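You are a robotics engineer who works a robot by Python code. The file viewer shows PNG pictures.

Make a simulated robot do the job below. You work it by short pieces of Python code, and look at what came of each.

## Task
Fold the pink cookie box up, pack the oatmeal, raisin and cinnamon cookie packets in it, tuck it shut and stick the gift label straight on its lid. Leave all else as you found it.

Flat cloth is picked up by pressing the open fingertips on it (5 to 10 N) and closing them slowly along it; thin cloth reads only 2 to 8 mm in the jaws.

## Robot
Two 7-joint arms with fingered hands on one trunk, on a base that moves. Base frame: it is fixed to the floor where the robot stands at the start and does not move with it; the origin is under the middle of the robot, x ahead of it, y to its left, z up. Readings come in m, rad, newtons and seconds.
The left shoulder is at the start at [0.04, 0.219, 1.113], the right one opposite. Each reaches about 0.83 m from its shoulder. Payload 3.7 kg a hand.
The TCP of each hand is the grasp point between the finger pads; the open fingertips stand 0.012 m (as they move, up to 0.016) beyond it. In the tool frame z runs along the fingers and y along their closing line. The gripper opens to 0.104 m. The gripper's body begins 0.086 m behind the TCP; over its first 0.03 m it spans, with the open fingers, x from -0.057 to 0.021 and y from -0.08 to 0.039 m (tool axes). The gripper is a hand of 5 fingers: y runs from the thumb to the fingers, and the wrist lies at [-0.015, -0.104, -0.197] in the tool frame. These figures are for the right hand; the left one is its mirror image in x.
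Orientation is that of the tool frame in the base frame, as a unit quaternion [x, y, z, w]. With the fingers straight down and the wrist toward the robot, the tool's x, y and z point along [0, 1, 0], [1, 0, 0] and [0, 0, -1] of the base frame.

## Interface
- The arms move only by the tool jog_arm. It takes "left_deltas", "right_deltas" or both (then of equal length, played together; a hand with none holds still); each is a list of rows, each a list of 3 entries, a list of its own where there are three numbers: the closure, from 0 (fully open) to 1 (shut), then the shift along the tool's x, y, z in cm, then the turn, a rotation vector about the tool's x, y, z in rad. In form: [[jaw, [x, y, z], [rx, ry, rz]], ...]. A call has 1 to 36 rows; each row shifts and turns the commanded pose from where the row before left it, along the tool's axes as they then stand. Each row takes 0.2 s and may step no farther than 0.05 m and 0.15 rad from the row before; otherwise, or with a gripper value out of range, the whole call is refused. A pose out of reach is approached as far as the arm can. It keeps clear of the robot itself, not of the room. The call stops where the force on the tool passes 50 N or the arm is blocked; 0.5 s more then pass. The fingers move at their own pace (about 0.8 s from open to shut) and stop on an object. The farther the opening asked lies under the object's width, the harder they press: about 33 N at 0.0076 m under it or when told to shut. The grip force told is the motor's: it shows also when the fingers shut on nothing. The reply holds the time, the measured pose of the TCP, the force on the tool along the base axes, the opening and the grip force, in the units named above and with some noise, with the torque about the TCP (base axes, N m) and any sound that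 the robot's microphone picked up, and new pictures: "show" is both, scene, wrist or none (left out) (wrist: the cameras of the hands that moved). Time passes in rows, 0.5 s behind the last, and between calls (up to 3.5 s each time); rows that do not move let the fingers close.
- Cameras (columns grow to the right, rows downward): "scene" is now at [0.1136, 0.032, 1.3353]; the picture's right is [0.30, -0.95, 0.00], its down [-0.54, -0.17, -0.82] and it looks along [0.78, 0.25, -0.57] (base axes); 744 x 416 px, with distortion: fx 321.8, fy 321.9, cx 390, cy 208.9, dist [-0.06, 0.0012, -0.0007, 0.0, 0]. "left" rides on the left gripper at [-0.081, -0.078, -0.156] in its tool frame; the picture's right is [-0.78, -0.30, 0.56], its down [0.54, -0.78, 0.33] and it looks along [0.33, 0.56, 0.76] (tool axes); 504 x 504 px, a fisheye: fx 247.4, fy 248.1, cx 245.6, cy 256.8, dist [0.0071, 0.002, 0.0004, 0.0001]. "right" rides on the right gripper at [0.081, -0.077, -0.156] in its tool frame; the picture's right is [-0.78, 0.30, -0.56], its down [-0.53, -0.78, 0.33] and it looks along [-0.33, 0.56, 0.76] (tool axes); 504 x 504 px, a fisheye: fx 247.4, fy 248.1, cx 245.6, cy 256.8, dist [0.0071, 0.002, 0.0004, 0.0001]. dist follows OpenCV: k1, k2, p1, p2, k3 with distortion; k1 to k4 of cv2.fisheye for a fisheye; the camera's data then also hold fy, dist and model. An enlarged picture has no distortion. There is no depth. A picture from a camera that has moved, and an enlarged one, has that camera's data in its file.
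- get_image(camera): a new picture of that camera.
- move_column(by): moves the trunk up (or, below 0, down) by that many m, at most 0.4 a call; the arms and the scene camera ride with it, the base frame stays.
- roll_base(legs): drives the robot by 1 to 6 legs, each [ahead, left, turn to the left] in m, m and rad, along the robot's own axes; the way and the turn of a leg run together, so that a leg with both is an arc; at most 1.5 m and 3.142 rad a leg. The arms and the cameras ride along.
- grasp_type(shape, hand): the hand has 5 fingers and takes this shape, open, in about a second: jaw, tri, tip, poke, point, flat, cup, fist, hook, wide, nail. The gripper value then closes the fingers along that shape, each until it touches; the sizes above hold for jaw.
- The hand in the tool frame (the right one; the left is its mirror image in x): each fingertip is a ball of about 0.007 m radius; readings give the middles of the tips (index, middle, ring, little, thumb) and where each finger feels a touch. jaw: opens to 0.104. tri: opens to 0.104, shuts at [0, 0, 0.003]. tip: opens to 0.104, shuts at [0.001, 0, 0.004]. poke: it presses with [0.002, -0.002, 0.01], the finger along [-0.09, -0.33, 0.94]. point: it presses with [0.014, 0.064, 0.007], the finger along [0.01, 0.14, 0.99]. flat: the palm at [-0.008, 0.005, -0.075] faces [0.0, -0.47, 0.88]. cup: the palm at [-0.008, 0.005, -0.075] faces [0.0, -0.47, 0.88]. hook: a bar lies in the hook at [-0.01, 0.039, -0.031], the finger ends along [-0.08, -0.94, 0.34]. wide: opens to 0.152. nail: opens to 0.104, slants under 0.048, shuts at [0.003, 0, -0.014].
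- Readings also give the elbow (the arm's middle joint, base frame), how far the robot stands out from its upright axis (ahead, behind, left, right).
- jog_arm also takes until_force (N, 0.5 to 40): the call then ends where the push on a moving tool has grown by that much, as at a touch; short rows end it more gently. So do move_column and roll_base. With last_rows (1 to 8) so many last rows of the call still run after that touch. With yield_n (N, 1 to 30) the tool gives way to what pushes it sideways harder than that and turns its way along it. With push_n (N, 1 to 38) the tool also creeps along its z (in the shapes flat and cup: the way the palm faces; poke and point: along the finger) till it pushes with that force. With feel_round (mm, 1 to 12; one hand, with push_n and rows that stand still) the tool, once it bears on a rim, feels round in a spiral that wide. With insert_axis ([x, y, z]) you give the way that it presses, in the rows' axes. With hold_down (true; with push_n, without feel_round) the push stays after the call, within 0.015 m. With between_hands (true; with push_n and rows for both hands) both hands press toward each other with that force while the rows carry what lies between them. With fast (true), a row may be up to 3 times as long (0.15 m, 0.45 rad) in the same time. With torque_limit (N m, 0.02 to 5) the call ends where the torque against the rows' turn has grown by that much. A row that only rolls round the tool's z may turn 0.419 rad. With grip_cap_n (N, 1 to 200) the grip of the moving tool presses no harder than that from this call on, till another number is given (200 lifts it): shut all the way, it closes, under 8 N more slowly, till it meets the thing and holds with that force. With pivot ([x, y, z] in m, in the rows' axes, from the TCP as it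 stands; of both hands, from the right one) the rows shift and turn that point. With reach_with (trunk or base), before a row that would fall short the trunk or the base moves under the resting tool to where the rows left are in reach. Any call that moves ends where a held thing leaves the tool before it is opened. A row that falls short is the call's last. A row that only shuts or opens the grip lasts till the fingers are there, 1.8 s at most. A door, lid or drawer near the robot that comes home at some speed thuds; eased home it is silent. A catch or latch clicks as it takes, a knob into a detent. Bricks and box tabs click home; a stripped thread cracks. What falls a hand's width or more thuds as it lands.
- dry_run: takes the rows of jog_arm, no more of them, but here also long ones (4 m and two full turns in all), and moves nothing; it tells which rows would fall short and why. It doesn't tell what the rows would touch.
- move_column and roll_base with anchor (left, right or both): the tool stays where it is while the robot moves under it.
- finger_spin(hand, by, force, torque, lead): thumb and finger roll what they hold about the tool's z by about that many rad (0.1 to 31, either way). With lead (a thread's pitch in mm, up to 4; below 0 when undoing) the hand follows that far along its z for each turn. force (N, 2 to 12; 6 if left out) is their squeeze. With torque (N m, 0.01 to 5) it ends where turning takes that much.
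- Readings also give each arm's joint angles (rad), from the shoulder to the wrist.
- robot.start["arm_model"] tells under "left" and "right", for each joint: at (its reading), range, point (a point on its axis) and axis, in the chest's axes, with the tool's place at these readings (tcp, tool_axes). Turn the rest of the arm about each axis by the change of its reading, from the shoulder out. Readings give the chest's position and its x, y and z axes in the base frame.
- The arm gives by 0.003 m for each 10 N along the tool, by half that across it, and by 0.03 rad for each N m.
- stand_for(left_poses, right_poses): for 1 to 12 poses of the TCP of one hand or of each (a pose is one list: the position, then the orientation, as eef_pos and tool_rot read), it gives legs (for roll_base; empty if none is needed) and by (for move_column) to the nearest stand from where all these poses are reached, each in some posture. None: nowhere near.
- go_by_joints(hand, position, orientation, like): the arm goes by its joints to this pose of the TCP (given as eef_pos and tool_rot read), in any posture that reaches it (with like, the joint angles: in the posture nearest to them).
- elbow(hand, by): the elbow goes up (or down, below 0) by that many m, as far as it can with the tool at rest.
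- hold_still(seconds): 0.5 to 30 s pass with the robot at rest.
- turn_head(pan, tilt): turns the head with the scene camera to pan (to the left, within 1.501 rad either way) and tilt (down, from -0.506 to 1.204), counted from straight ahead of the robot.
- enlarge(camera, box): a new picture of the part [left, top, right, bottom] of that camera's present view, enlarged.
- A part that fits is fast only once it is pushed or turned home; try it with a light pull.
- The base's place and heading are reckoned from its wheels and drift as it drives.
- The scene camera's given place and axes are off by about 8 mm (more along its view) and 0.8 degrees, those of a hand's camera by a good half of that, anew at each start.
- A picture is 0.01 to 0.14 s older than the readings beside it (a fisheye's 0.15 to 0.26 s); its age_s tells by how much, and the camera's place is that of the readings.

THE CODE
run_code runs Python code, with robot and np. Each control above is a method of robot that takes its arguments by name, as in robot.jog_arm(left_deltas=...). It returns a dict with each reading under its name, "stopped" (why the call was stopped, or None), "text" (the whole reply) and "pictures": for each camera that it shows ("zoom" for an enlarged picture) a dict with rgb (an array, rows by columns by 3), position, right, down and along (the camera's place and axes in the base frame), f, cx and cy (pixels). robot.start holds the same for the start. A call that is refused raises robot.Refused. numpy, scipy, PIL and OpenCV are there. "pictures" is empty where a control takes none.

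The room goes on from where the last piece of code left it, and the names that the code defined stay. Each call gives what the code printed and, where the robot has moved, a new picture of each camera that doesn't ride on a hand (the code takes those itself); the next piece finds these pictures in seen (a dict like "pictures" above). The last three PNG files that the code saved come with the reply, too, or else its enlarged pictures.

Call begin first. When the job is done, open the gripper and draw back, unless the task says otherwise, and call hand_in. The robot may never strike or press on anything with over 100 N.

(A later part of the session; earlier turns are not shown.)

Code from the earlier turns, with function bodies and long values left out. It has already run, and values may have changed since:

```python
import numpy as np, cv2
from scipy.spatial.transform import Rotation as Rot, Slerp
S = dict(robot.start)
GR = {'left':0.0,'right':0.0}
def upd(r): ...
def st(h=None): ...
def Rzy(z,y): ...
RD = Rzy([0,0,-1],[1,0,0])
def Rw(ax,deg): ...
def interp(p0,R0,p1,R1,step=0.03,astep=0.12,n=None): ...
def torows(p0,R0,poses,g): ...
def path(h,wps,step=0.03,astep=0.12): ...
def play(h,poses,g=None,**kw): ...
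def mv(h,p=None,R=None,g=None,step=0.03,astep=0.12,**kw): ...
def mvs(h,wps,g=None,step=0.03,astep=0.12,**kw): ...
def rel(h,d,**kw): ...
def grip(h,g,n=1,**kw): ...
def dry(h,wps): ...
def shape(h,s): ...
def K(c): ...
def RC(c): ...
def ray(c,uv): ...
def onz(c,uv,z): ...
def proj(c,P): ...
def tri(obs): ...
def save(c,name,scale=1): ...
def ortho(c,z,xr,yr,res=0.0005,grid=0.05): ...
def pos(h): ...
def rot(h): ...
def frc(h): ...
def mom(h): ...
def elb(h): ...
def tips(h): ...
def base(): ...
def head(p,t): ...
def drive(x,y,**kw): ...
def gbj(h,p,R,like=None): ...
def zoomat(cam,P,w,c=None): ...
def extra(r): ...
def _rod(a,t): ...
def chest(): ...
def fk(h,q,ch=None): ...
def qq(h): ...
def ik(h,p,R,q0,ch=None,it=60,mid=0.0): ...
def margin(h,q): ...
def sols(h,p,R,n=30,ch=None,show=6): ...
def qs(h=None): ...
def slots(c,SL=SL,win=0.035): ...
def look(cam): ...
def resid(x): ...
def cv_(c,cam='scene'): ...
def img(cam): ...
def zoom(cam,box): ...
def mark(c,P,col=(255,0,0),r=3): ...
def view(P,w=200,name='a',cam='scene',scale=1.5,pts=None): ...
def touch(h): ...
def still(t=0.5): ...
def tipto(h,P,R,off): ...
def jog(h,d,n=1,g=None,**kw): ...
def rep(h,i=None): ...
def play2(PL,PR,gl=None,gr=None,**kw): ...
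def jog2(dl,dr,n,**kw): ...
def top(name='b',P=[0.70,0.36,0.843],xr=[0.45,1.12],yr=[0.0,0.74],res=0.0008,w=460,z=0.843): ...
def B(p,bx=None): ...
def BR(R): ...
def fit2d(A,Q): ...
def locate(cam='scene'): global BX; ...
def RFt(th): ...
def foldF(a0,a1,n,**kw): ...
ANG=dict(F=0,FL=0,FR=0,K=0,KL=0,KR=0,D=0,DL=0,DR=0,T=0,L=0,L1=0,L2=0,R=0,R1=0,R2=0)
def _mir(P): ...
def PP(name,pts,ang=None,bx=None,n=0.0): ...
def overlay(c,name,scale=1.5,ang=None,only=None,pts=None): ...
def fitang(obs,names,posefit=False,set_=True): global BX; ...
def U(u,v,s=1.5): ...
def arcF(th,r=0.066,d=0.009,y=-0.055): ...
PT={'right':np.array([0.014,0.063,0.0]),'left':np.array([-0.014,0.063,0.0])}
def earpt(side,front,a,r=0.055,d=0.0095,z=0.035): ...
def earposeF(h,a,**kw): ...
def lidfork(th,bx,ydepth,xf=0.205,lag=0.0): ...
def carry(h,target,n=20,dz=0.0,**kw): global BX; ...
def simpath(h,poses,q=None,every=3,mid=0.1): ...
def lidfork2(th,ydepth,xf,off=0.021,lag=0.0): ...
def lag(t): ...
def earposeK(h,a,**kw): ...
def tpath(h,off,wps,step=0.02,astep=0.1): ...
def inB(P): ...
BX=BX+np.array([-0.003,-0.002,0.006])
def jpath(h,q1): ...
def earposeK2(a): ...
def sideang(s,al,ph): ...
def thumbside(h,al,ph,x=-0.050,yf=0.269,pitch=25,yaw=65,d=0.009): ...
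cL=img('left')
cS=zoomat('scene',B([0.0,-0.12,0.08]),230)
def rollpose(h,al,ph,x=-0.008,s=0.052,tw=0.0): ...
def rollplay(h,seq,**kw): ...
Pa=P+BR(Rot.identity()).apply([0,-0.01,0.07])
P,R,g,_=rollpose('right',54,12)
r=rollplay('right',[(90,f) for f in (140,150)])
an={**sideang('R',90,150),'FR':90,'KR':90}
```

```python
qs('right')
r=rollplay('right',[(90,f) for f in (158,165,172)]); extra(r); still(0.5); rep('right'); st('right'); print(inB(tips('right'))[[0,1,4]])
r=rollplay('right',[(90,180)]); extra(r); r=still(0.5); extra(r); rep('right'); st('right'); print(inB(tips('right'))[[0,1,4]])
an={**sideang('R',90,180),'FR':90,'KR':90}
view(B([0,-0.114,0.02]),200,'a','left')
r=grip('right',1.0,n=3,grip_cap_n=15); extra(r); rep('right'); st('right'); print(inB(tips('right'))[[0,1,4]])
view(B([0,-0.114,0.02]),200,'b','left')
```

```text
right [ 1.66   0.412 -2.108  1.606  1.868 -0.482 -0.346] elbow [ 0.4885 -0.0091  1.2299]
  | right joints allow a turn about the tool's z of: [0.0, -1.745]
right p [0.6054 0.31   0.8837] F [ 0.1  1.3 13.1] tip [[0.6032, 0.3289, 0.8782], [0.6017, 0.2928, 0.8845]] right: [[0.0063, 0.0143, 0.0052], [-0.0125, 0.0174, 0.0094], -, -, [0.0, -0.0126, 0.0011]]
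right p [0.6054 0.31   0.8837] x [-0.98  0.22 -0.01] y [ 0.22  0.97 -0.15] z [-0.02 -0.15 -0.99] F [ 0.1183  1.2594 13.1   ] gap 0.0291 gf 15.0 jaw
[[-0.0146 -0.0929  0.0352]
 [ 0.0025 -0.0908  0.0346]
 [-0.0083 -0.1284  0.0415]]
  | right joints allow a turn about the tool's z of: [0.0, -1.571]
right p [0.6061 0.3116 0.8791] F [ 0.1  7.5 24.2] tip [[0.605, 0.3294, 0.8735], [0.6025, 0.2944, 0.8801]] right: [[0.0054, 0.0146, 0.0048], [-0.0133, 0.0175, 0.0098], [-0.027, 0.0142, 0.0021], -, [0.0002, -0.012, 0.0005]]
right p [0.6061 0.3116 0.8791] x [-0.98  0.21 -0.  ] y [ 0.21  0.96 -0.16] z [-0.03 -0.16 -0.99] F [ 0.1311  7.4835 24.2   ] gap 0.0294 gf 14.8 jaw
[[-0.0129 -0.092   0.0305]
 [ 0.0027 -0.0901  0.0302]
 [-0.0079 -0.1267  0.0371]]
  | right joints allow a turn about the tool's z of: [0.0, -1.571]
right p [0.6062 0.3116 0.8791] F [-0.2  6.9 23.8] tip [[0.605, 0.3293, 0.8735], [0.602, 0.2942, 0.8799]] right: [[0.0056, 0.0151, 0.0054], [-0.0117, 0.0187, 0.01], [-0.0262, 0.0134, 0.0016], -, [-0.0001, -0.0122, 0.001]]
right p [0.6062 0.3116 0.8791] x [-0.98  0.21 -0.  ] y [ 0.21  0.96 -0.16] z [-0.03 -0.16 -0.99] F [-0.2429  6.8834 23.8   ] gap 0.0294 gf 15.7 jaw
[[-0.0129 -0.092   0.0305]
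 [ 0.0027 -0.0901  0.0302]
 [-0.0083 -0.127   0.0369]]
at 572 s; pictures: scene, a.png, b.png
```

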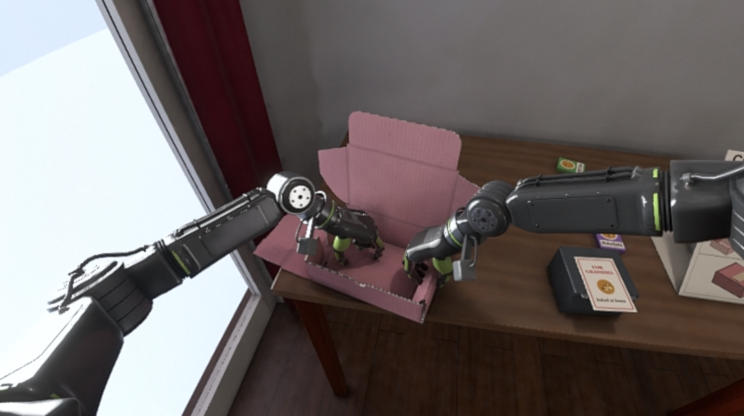

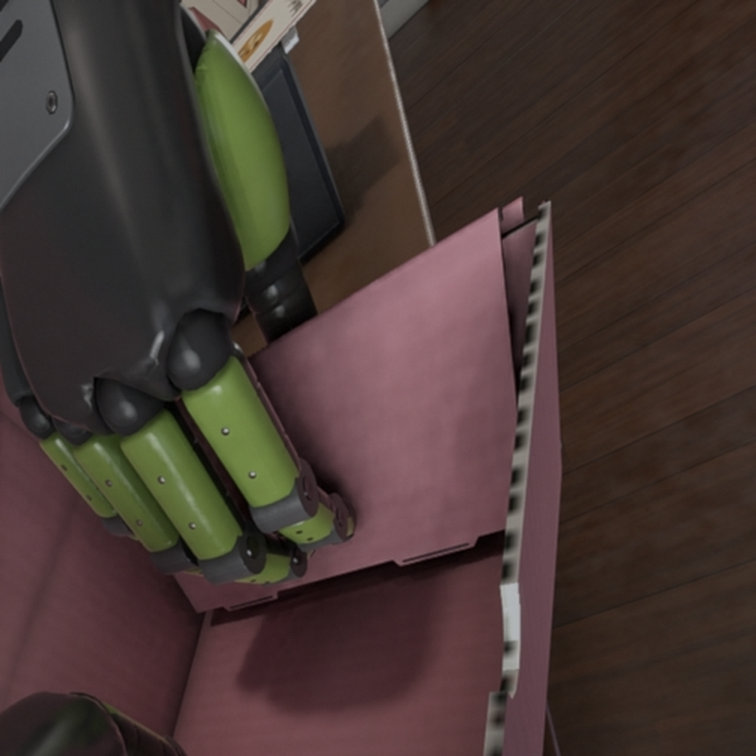

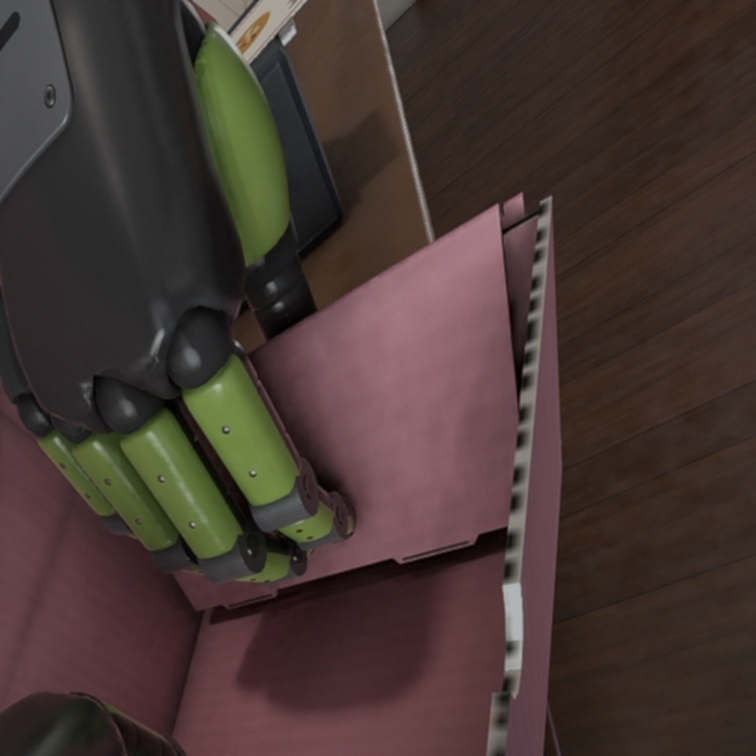

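```python
view(B([-0.07,-0.116,0.075]),70,'a','scene')
r=grip('right',0.72,n=1,grip_cap_n=8); r=jog('right',[0,-0.001,0.008],2); rep('right'); st('right'); print(inB(tips('right'))[[0,1,4]])
view(B([-0.04,-0.10,0.01]),90,'b','left')
view(B([-0.07,-0.116,0.07]),130,'c','right')
```

```text
right p [0.6052 0.3061 0.8739] F [2.4 5.7 3.5] tip [[0.605, 0.3291, 0.8659], [0.601, 0.2866, 0.8744]] right: [[0.0046, 0.0188, 0.0064], [-0.0117, 0.0184, 0.0064], [-0.0268, 0.0167, 0.0016], -, -]
right p [0.6052 0.3061 0.8739] x [-0.98  0.21  0.  ] y [ 0.21  0.96 -0.18] z [-0.04 -0.18 -0.98] F [2.4105 5.7131 3.5   ] gap 0.0303 gf 0.1 jaw
[[-0.0128 -0.0923  0.0229]
 [ 0.0027 -0.0912  0.0225]
 [-0.0076 -0.1346  0.0314]]
at 575 s; pictures: scene, a.png, b.png, c.png
```

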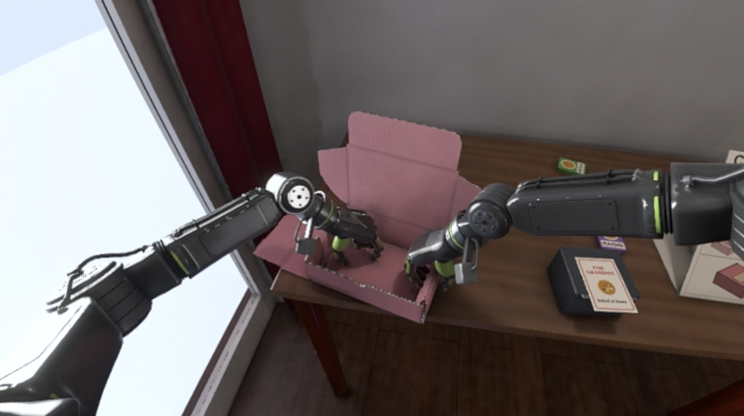

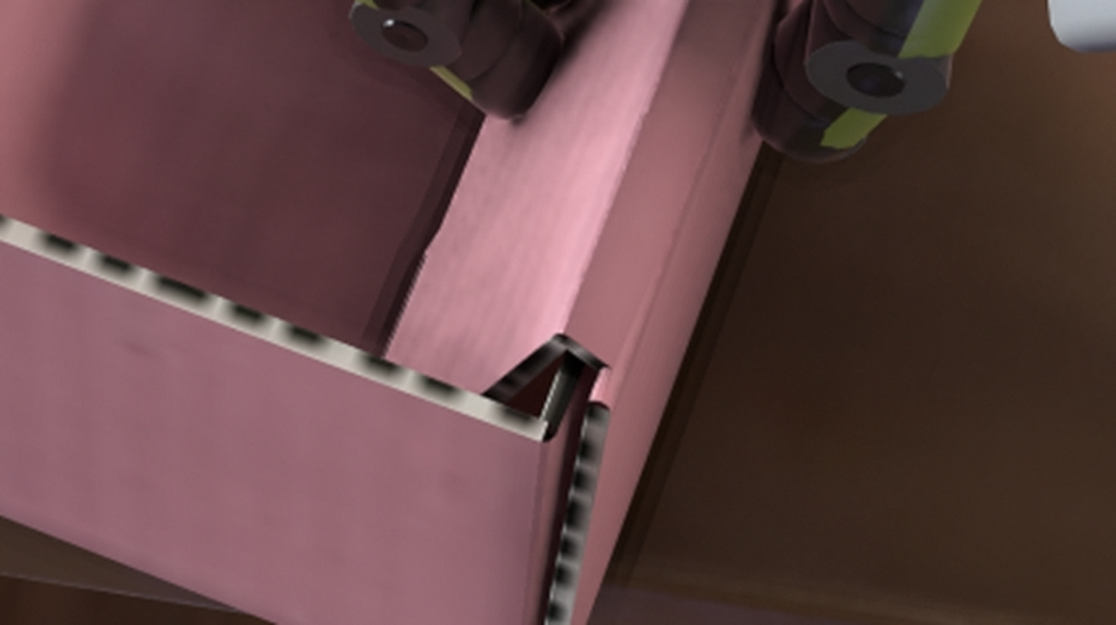

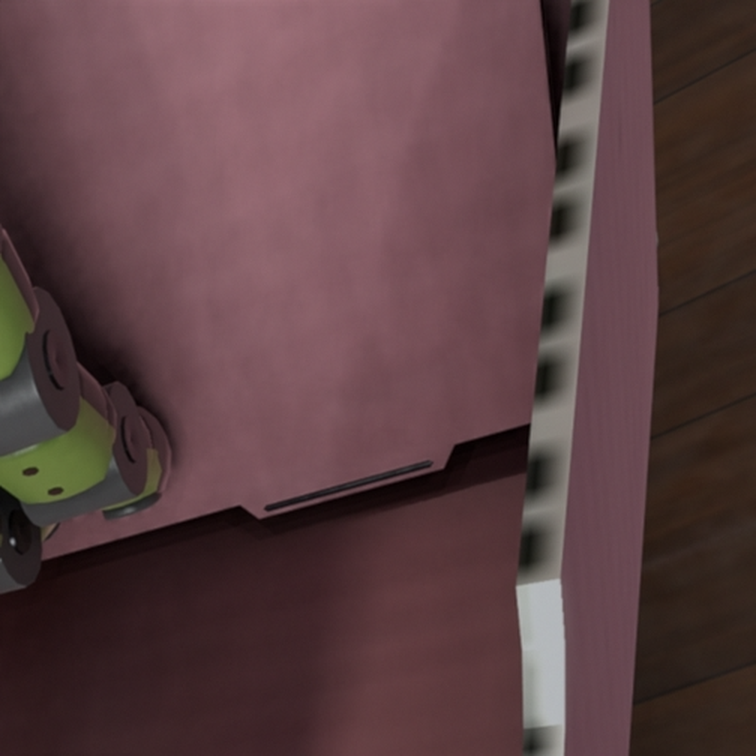

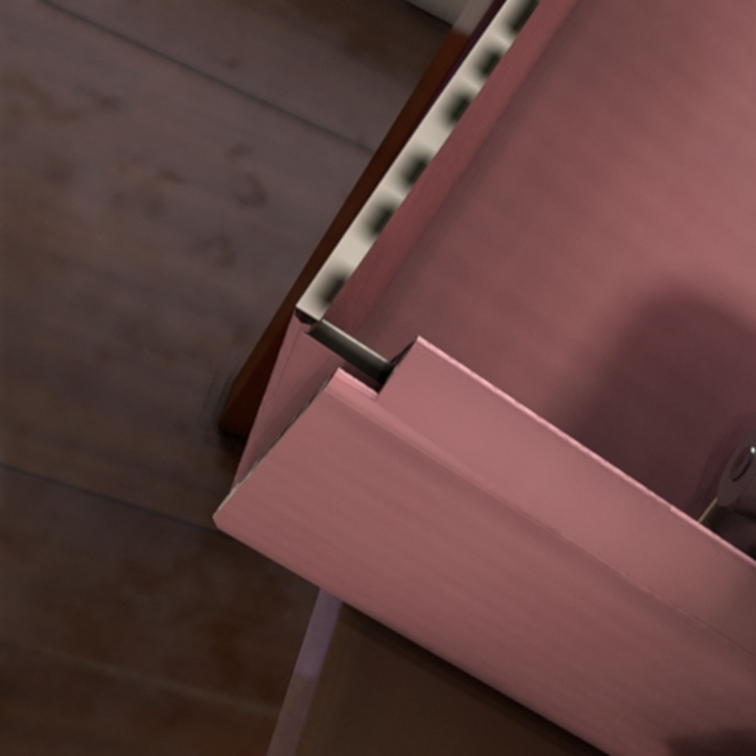

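```python
cL=img('left'); an={'R':88,'R1':60,'R2':103,'FR':90,'KR':90}
overlay(cL,'a',2,ang=an)
zS=zoomat('scene',B([0.06,-0.116,0.075]),90); overlay(zS,'b',ang=an)
zL=zoomat('left',B([0.07,-0.11,0.05]),130); overlay(zL,'c',ang=an)
```

```text
at 575 s; pictures: a.png, b.png, c.png
```

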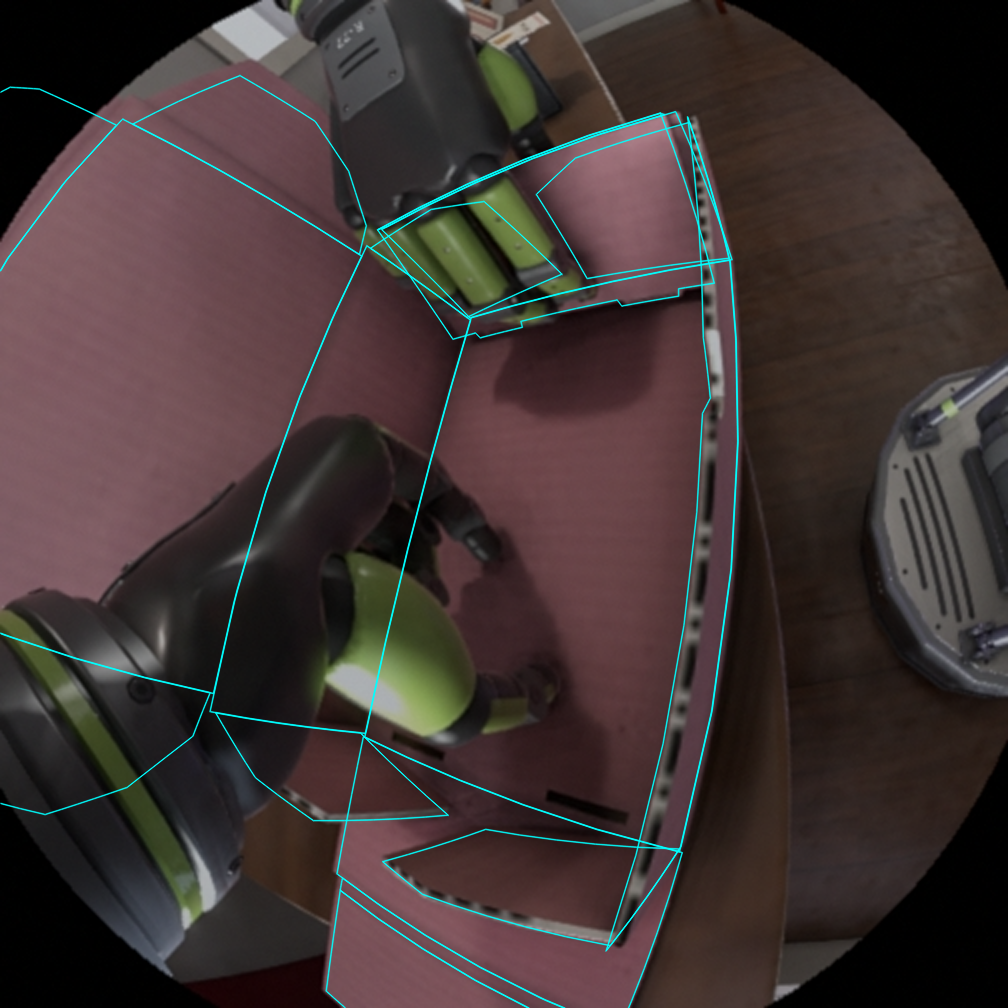

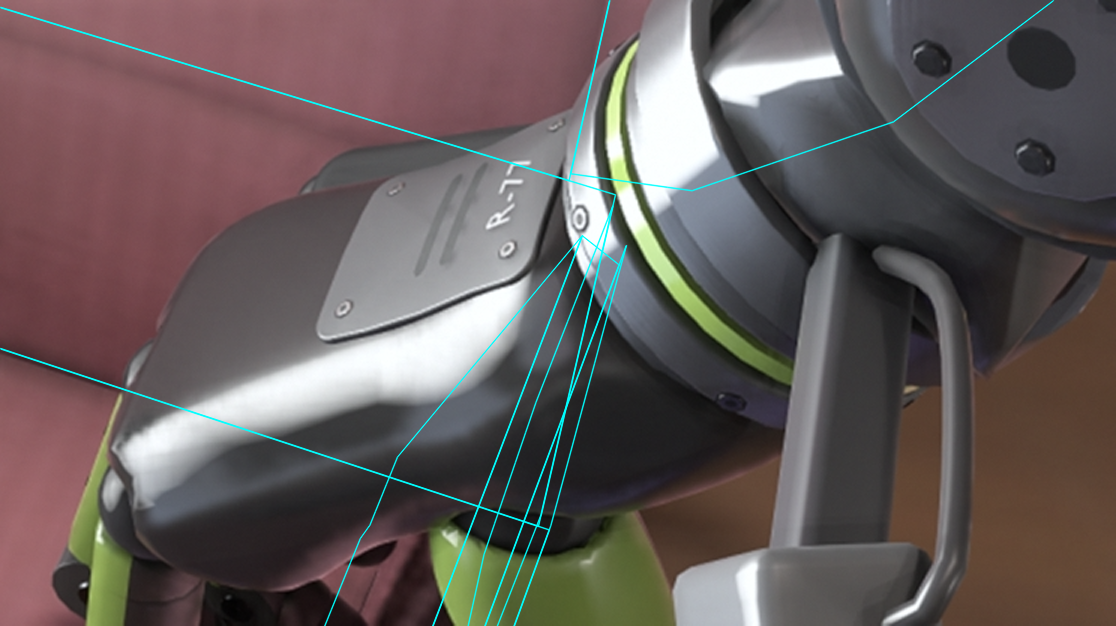

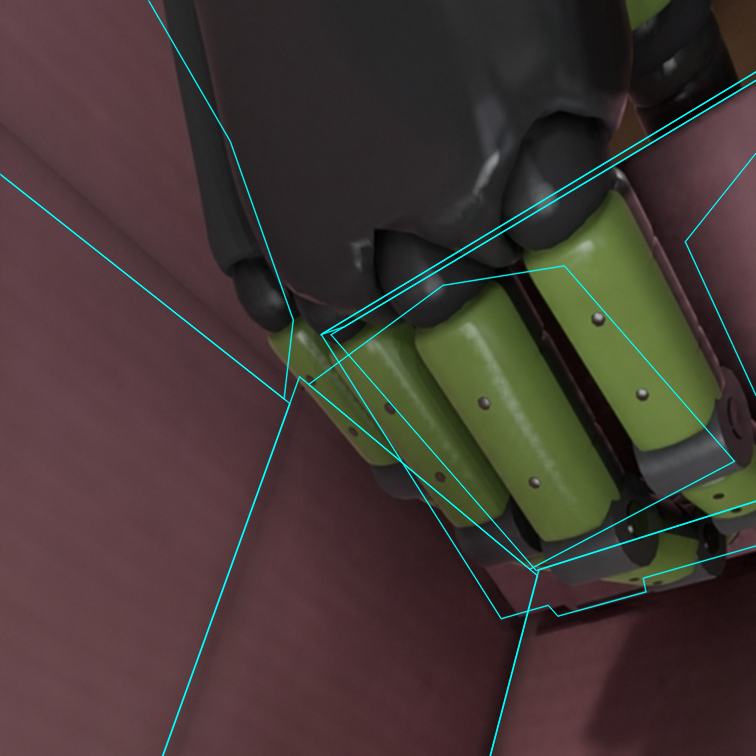

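```python
R=BR(Rw('z',90)*RD); P=B([0.004,-0.1085,0.043])
r=mv('right',P,R,step=0.005,astep=0.04); still(0.5); rep('right'); print(inB(tips('right'))[[0,1,4]])
r=jog('left',[0,0,0.02],2); r=jog('left',[0,0,0.10],5); rep('right')
shape('left','point'); grip('left',0.0)
RP=BR(Rw('z',-35)*Rw('y',-12)*RD); T=B([-0.056,-0.1165,0.0905])
PA=tpath('left',PT['left'],[(B([-0.07,-0.04,0.135]),RP),(T+[0,0,0.02],RP)])
print(dry('left',PA[::2]).split('\n')[0])
r=play('left',PA); rep('left',0); qs()
cR=zoomat('right',B([-0.06,-0.116,0.085]),150); overlay(cR,'a',ang=an,only=['F','R','R1','R2'],pts=[T,T-[0,0,0.007]])
cL=zoomat('left',B([-0.06,-0.116,0.085]),150); overlay(cL,'b',ang=an,only=['F','R','R1','R2'],pts=[T,T-[0,0,0.007]])
```

```text
right p [0.6175 0.3044 0.8843] F [-0.9  1.8  0.4] tip [[0.6161, 0.3246, 0.8794], [0.6131, 0.2852, 0.8814]] right: [[0.0061, 0.0135, 0.0057], -, -, -, -]
[[-0.001  -0.0942  0.0364]
 [ 0.0156 -0.0923  0.0368]
 [ 0.0045 -0.1334  0.0384]]
stopped: stopped in row 2 (left hand): the held thing left the tool; the commanded pose is now the 
right p [0.6196 0.3046 0.886 ] F [-0.8  1.   1.1] tip [[0.6186, 0.3267, 0.8825], [0.6156, 0.2866, 0.8827]] right: [-, [-0.0107, 0.0139, 0.0059], [-0.0283, 0.0127, 0.0032], -, [-0.0002, -0.012, 0.0034]]
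every row is in reach
left p [0.5273 0.3689 0.9406] F [-1.1  0.3  1. ] tip [0.5586 0.3141 0.9537] 
left [ 0.696  0.777 -0.979  2.304  0.71  -1.087  0.438] elbow [0.3284 0.745  1.035 ]
right [ 1.63   0.463 -2.07   1.588  1.913 -0.494 -0.435] elbow [ 0.4781 -0.0293  1.2198]
at 585 s; pictures: scene, a.png, b.png
```

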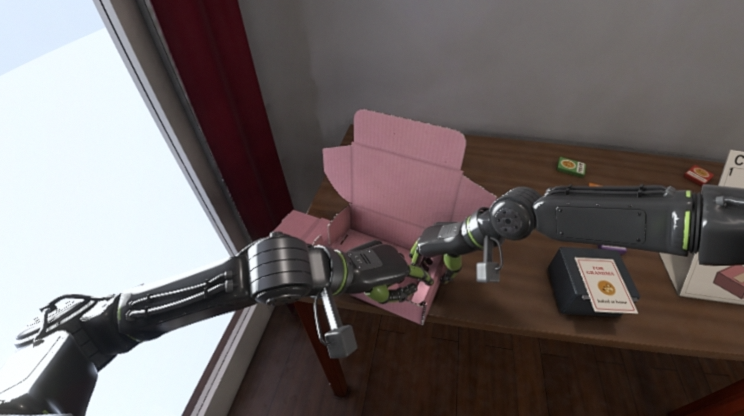

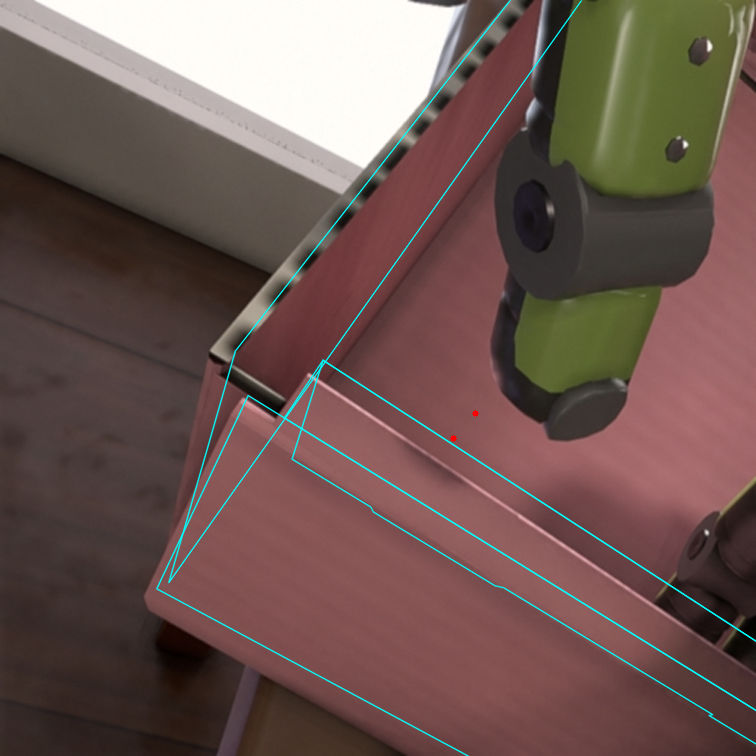

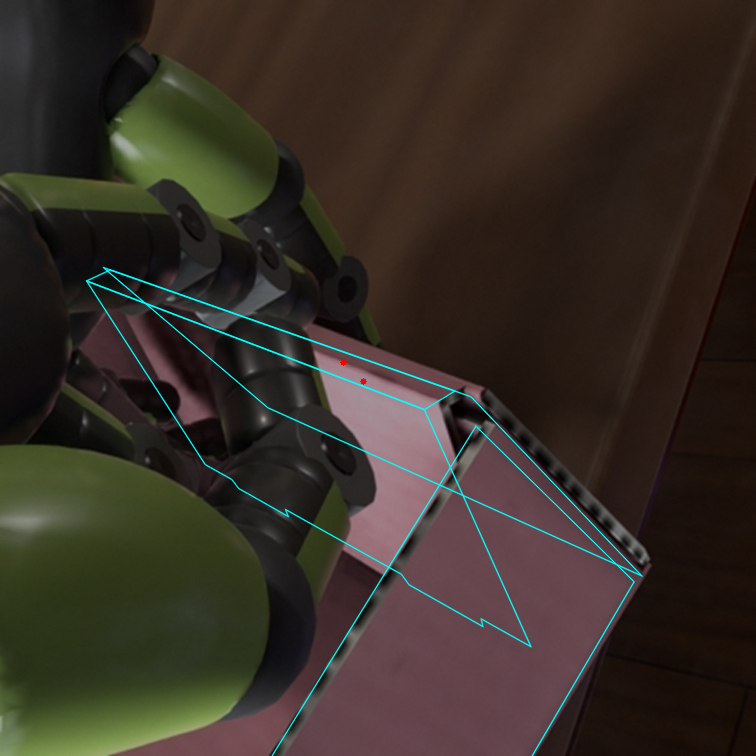

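```python
for nm,a,b in [('apex',(310,375),(441,402)),('wall top',(243,399),(484,393)),('front top',(216,358),(490,424)),('wall foot',(148,597),(648,562))]:
    P_,e=tri([(cR,U(*a)),(cL,U(*b))]); print(nm,inB(P_),e)
print(inB(tips('left')))
```

```text
apex [-0.0736 -0.1184  0.0802] [0.0008 0.0008]
wall top [-0.0783 -0.1239  0.0766] [0.001 0.001]
front top [-0.0829 -0.1196  0.0749] [0.0002 0.0002]
wall foot [-0.0779 -0.1229  0.0001] [0.0004 0.0004]
[[-0.055  -0.1168  0.1107]
 [-0.1064 -0.051   0.152 ]
 [-0.1021 -0.0364  0.1576]
 [-0.0953 -0.0259  0.161 ]
 [-0.0886 -0.0985  0.1301]]
at 585 s; pictures: none, as the robot has not moved
```

```python
def bv(v): return Rot.from_rotvec([0,0,BX[2]]).apply(np.array(v,float))
r=jog('left',bv([0.002,-0.001,-0.014]),3)
r=jog('left',[0,0,-0.014],7,until_force=3); print(inB(tips('left')[0]),frc('left'),touch('left'))
for i in range(4):
    r=jog('left',[0,0,-0.002],3); extra(r); print(inB(tips('left')[0]),frc('left').round(1),touch('left'),'| R',frc('right').round(1),S['right_finger_gap'],S['right_gripper_force'])
    if frc('left')[2]>20: break
cR=view(B([-0.06,-0.116,0.075]),120,'a','right'); cL=view(B([-0.06,-0.116,0.07]),110,'b','left')
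```

```text
stopped: stopped in row 7 (left hand): the force on the tool changed by as much as was asked; the c
[-0.0522 -0.1183  0.0842] [0.4547 0.7831 3.1   ] left_touch: [[-0.0138, 0.0633, 0.0051], -, -, -, -]
  | left joints allow a turn about the tool's z of: [3.84, -1.571]
[-0.0527 -0.1179  0.0852] [-0.6  1.5  4.7] left_touch: [[-0.0143, 0.0628, 0.0034], -, -, -, -] | R [0.5 0.3 0.1] 0.0238 1.4
  | left joints allow a turn about the tool's z of: [3.84, -1.571]
[-0.0523 -0.1177  0.0845] [0.5 2.1 6.5] left_touch: [[-0.0138, 0.063, 0.0037], -, -, -, -] | R [0.4 0.2 0.8] 0.0238 0.8
  | left joints allow a turn about the tool's z of: [3.84, -1.571]
[-0.0523 -0.1179  0.0842] [-0.1  2.1  8.5] left_touch: [[-0.0137, 0.0617, 0.0038], -, -, -, -] | R [0.2 0.2 0.5] 0.0238 0.5
  | left joints allow a turn about the tool's z of: [3.84, -1.571]
[-0.0534 -0.117   0.0829] [0.2 2.9 9.5] left_touch: [[-0.0149, 0.0643, 0.0032], -, -, -, -] | R [0.7 0.  0. ] 0.0238 0.8
at 592 s; pictures: scene, a.png, b.png
```

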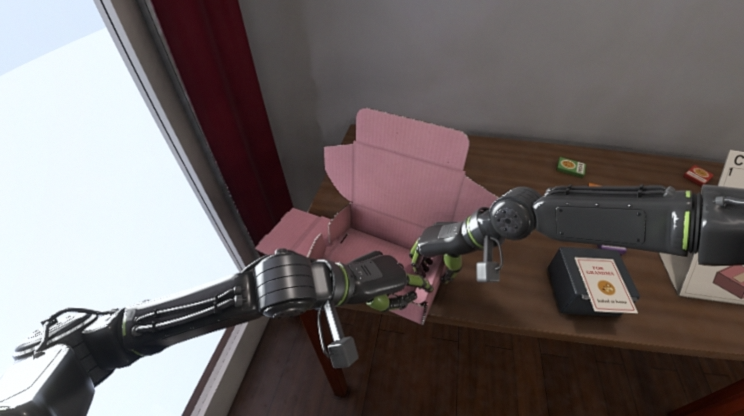

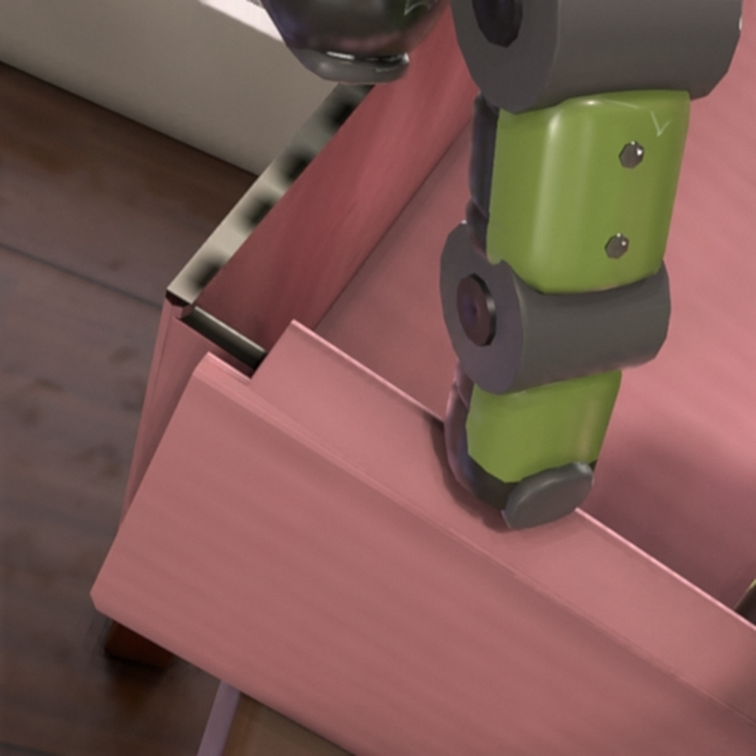

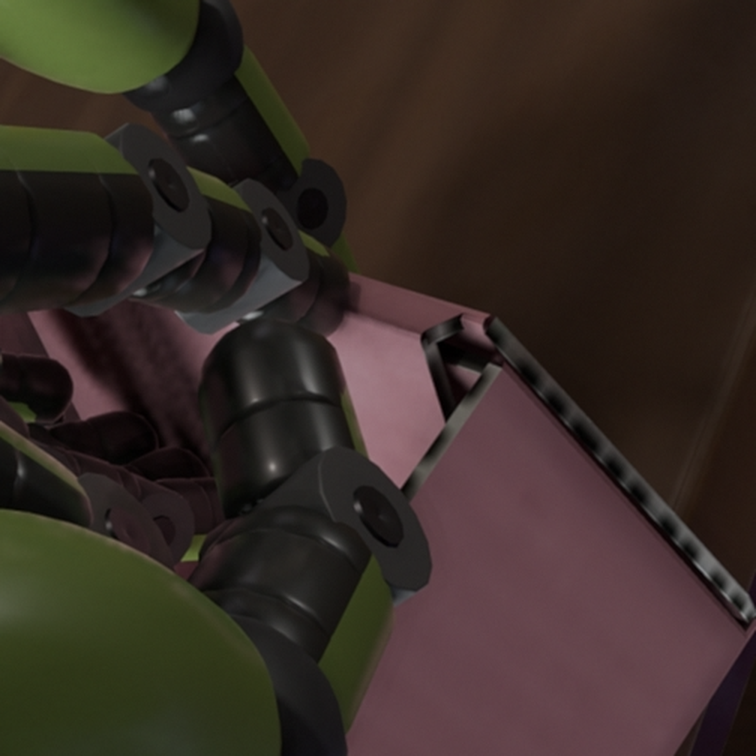

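```python
for i in range(4):
    r=jog('left',bv([0,-0.0004,-0.002]),2)
    if frc('left')[2]>16: break
print(inB(tips('left')[0]),frc('left').round(1),touch('left'))
print(inB(pos('right')),inB(tips('right'))[[0,1,4]])
for g in (0.80,0.85,0.90):
    r=jog('right',bv([0,-0.0024,0]),3,g=g,grip_cap_n=12); extra(r); print(g,inB(tips('right'))[[0,1,4],1],frc('right').round(1),S['right_finger_gap'],S['right_gripper_force'],'| L',frc('left').round(1),inB(tips('left')[0]))
cR=view(B([-0.06,-0.116,0.075]),120,'a','right'); cL=view(B([-0.05,-0.116,0.05]),130,'b','left'); view(B([-0.02,-0.11,0.04]),110,'c')
```

```text
[-0.0519 -0.121   0.0828] [-0.1  1.8 17.5] left_touch: [[-0.0131, 0.0676, 0.0034], -, -, -, -]
[ 0.0066 -0.1133  0.0417] [[ 0.0009 -0.0928  0.0378]
 [ 0.0174 -0.0948  0.0374]
 [ 0.0063 -0.1352  0.0378]]
  | right joints allow a turn about the tool's z of: [0.0, -2.443]
0.8 [-0.0986 -0.0993 -0.1316] [-0.5  0.3  0.4] 0.0216 2.2 | L [ 1.6  0.7 17.3] [-0.0513 -0.1207  0.0829]
  | right joints allow a turn about the tool's z of: [0.0, -2.443]
0.85 [-0.1062 -0.1061 -0.1332] [1.5 0.1 0.7] 0.0168 3.9 | L [ 1.8 -0.1 17.8] [-0.0524 -0.1209  0.0816]
  | right joints allow a turn about the tool's z of: [0.0, -2.443]
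0.9 [-0.1072 -0.1062 -0.1327] [ 1.5 -1.1  0.1] 0.0159 11.7 | L [ 0.   1.5 17.7] [-0.0525 -0.1219  0.0824]
at 600 s; pictures: scene, a.png, b.png, c.png
```

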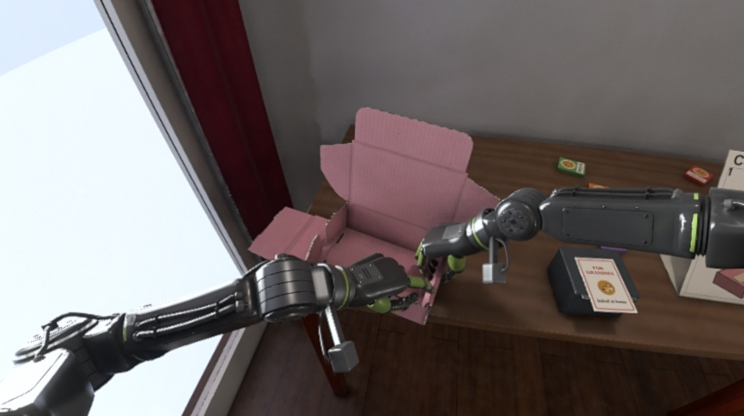

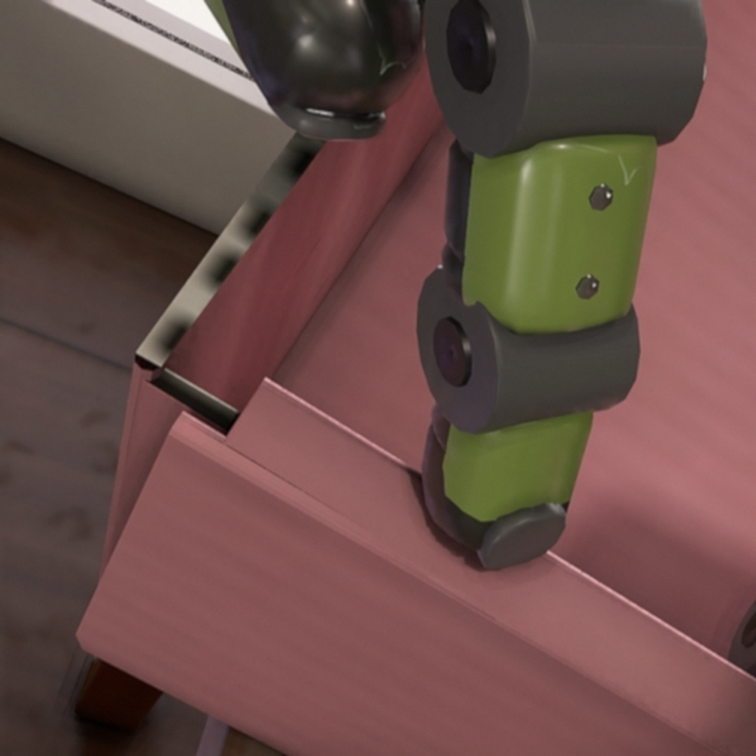

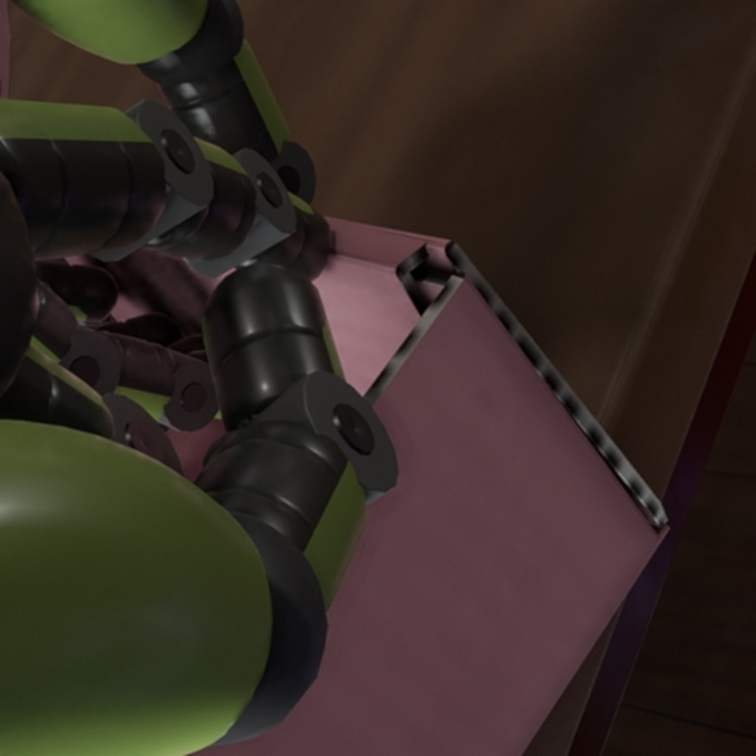

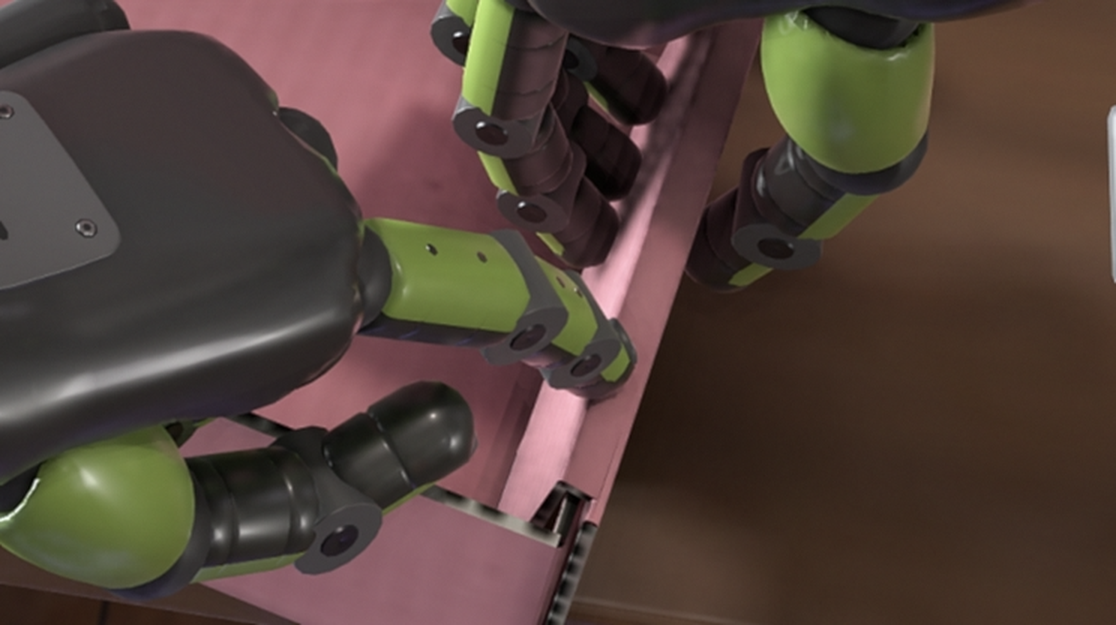

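```python
r=jog('left',bv([0,0.002,0.006]),3); print(frc('left').round(1),inB(tips('left')[0]),S['right_finger_gap'],S['right_gripper_force'])
r=jog('right',bv([0,-0.001,0]),3,g=1.0,grip_cap_n=20); extra(r); print(inB(tips('right'))[[0,1,4],1],frc('right').round(1),S['right_finger_gap'],S['right_gripper_force'],'| L',frc('left').round(1),inB(tips('left')[0]))
if S['right_finger_gap']>0.012:
    r=jog('right',bv([0,0,0]),3,g=1.0,grip_cap_n=33); extra(r); print(inB(tips('right'))[[0,1,4],1],frc('right').round(1),S['right_finger_gap'],S['right_gripper_force'],'| L',frc('left').round(1),inB(tips('left')[0]))
view(B([-0.02,-0.11,0.04]),110,'c')
```

```text
[ 2.2 -1.2 12.1] [-0.0546 -0.1155  0.0826] 0.0159 12.7
  | right joints allow a turn about the tool's z of: [0.0, -2.443]
[-0.1093 -0.1096 -0.1334] [ 0.6 -0.7  0. ] 0.0128 19.9 | L [ 0.5  0.7 12.9] [-0.0534 -0.1163  0.0825]
  | right joints allow a turn about the tool's z of: [0.0, -2.443]
[-0.1129 -0.113  -0.1306] [-2.8 -1.6 -1.2] 0.0082 32.7 | L [ 0.3  1.8 11.8] [-0.0537 -0.1165  0.0834]
at 603 s; pictures: scene, c.png
```

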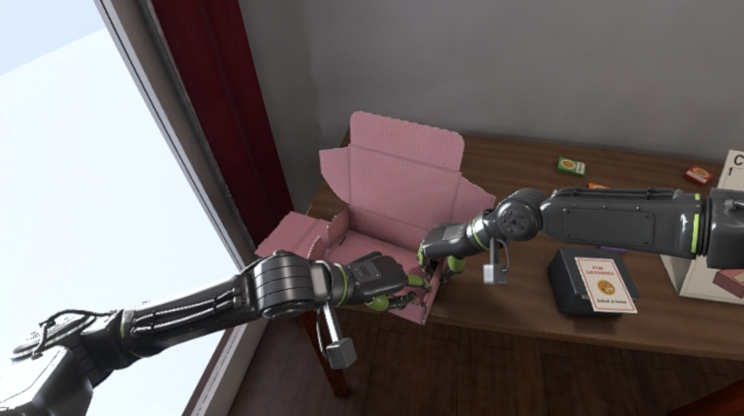

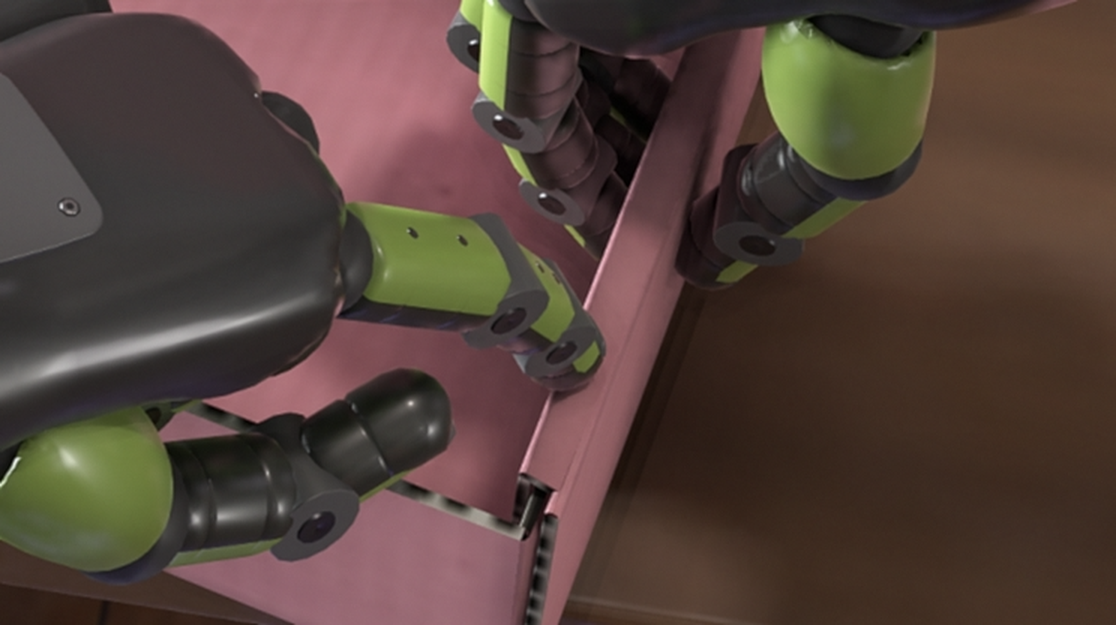

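```python
print(r['text'][-700:]); print([k for k in r.keys() if k not in robot.start])
r=grip('right',0.80,n=3); print(r['text'][-300:]); rep('right'); print(S['right_finger_gap'],S['right_gripper_force'])
r=grip('right',0.62,n=3); rep('right'); print(S['right_finger_gap'],S['right_gripper_force'])
view(B([-0.02,-0.11,0.04]),110,'c'); view(B([-0.02,-0.10,0.03]),150,'b','left')
```

```text
3], [-0.0267, 0.011, -0.0011], [-0.0419, 0.0112, -0.0127], [-0.0007, -0.0078, 0.0015]]
right_touch: [[0.0018, 0.006, 0.0027], [-0.0113, 0.006, 0.0035], [-0.0268, 0.0065, -0.0017], [-0.0433, 0.0048, -0.0121], [-0.0014, -0.0029, 0.001]]
right_joint angles: [1.627, 0.49, -2.063, 1.606, 1.915, -0.506, -0.454]
right_elbow: [0.4492, 0.1622, 1.2161]
right joints allow a turn about the tool's z of: [0.0, -2.443]
trunk travel left (down, up): [-0.446, 0.026]
robot x, y, heading: [-0.0011, 0.3416, 0.442]
stands out: [0.543, 0.31, 0.507, 0.429]
chest position: [0.0034, 0.3391, 1.2088]
chest axes: [[0.9036, 0.4283, -0.0013], [-0.4283, 0.9036, -0.0004], [0.001, 0.0009, 1.0]]
head pan, tilt: [0.148, 0.78]
['left_mean force', 'left_touch', 'right_mean force', 'right_touch', "right joints allow a turn about the tool's z of"]
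-2.443]
trunk travel left (down, up): [-0.446, 0.026]
robot x, y, heading: [-0.001, 0.3416, 0.442]
stands out: [0.544, 0.31, 0.507, 0.429]
chest position: [0.0035, 0.3396, 1.2088]
chest axes: [[0.9036, 0.4283, -0.0015], [-0.4283, 0.9036, -0.0007], [0.0011, 0.0013, 1.0]]
head pan, tilt: [0.148, 0.78]
right p [0.6168 0.2947 0.8878] F [-0.  -0.3 -0.2] tip [[0.615, 0.3119, 0.8837], [0.6127, 0.2776, 0.8845]] 
0.0205 0.0
right p [0.6168 0.2948 0.8878] F [ 0.4  0.2 -0.1] tip [[0.6162, 0.3207, 0.8838], [0.6103, 0.2677, 0.8848]] 
0.0382 0.0
at 606 s; pictures: scene, c.png, b.png
```

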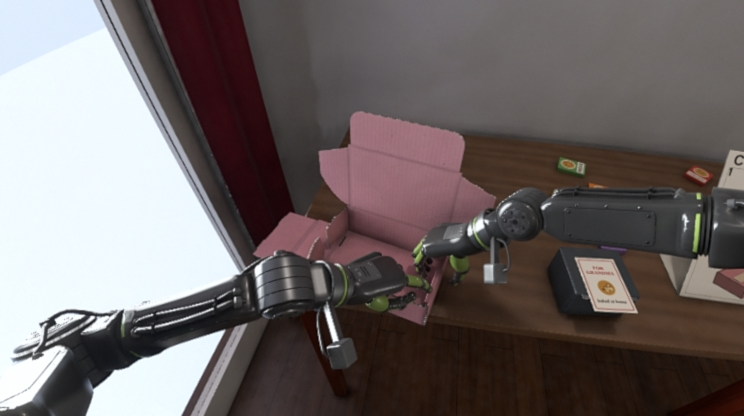

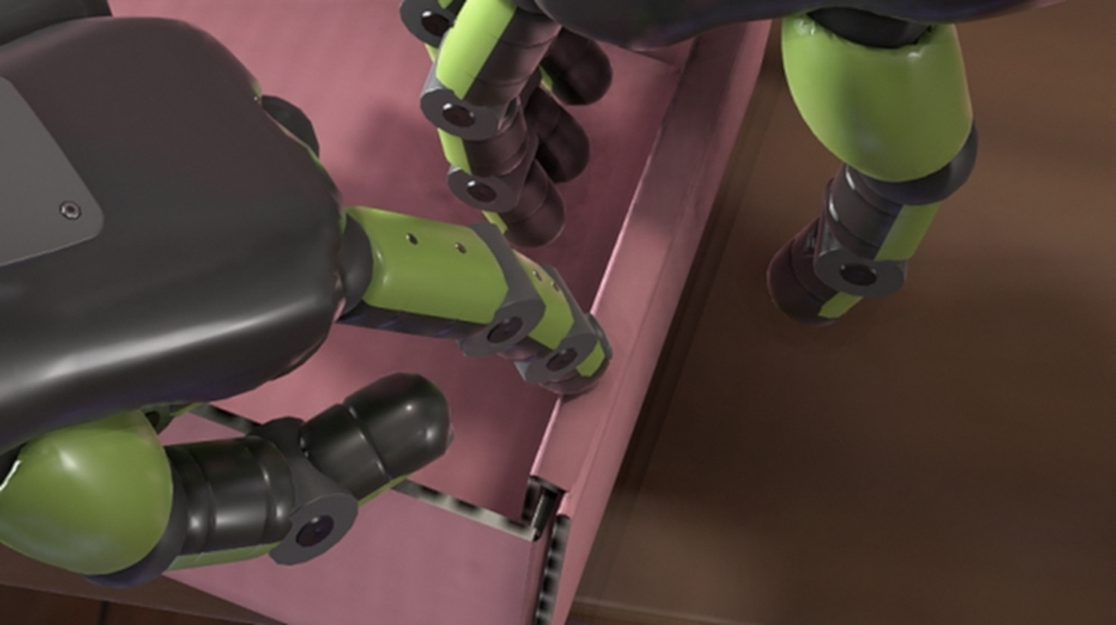

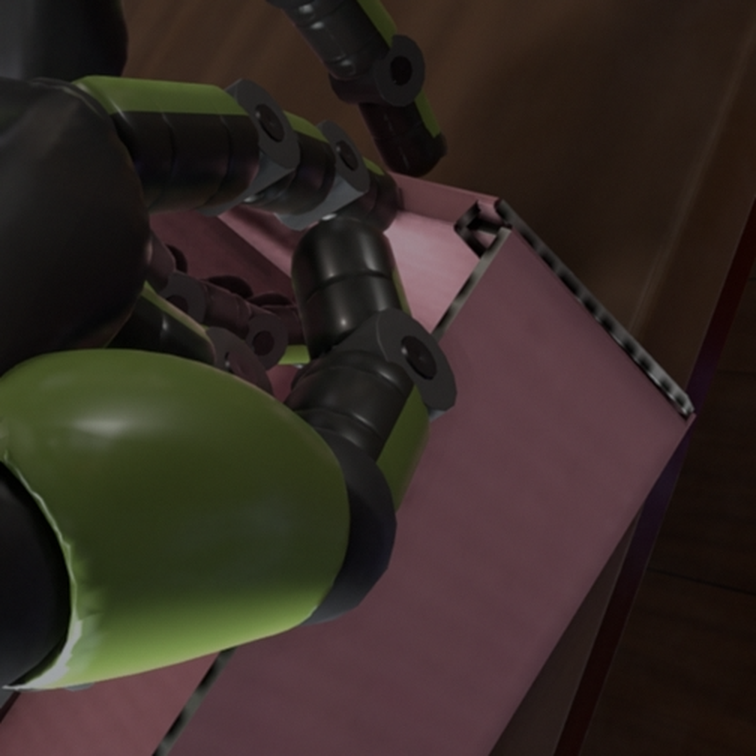

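```python
def snd(r):
    for l in r['text'].split('\n'):
        if any(w in l.lower() for w in ('sound','click','thud','heard','crack','microph')): print('  SOUND:',l)
_upd0=upd
def upd(r):
    snd(r); return _upd0(r)
r=jog('left',[0,0,0.016],8); rep('left',0); rep('right')
r=jog('left',bv([0,0.04,0.05]),4)
r=jog('right',[0,0,0.10],6)
RV=BR(Rw('z',-80)*Rw('y',-10)*RD)
r=mv('left',B([0.01,0.03,0.11]),RV)
ANG.update({'R':90,'R1':88,'R2':90,'FR':90,'KR':90,'K':85})
cL=img('left'); overlay(cL,'a',2); view(B([0,-0.114,0.01]),140,'b','left'); cR=img('right'); overlay(cR,'c',2)
```

```text
left p [0.5277 0.3671 0.9183] F [0.3 0.3 0.4] tip [0.5588 0.3147 0.9299] 
right p [0.6171 0.2944 0.8877] F [ 0.2 -0.8  0.3] tip [[0.6165, 0.3203, 0.8837], [0.6106, 0.2673, 0.8847]]
at 613 s; pictures: scene, a.png, b.png, c.png
```

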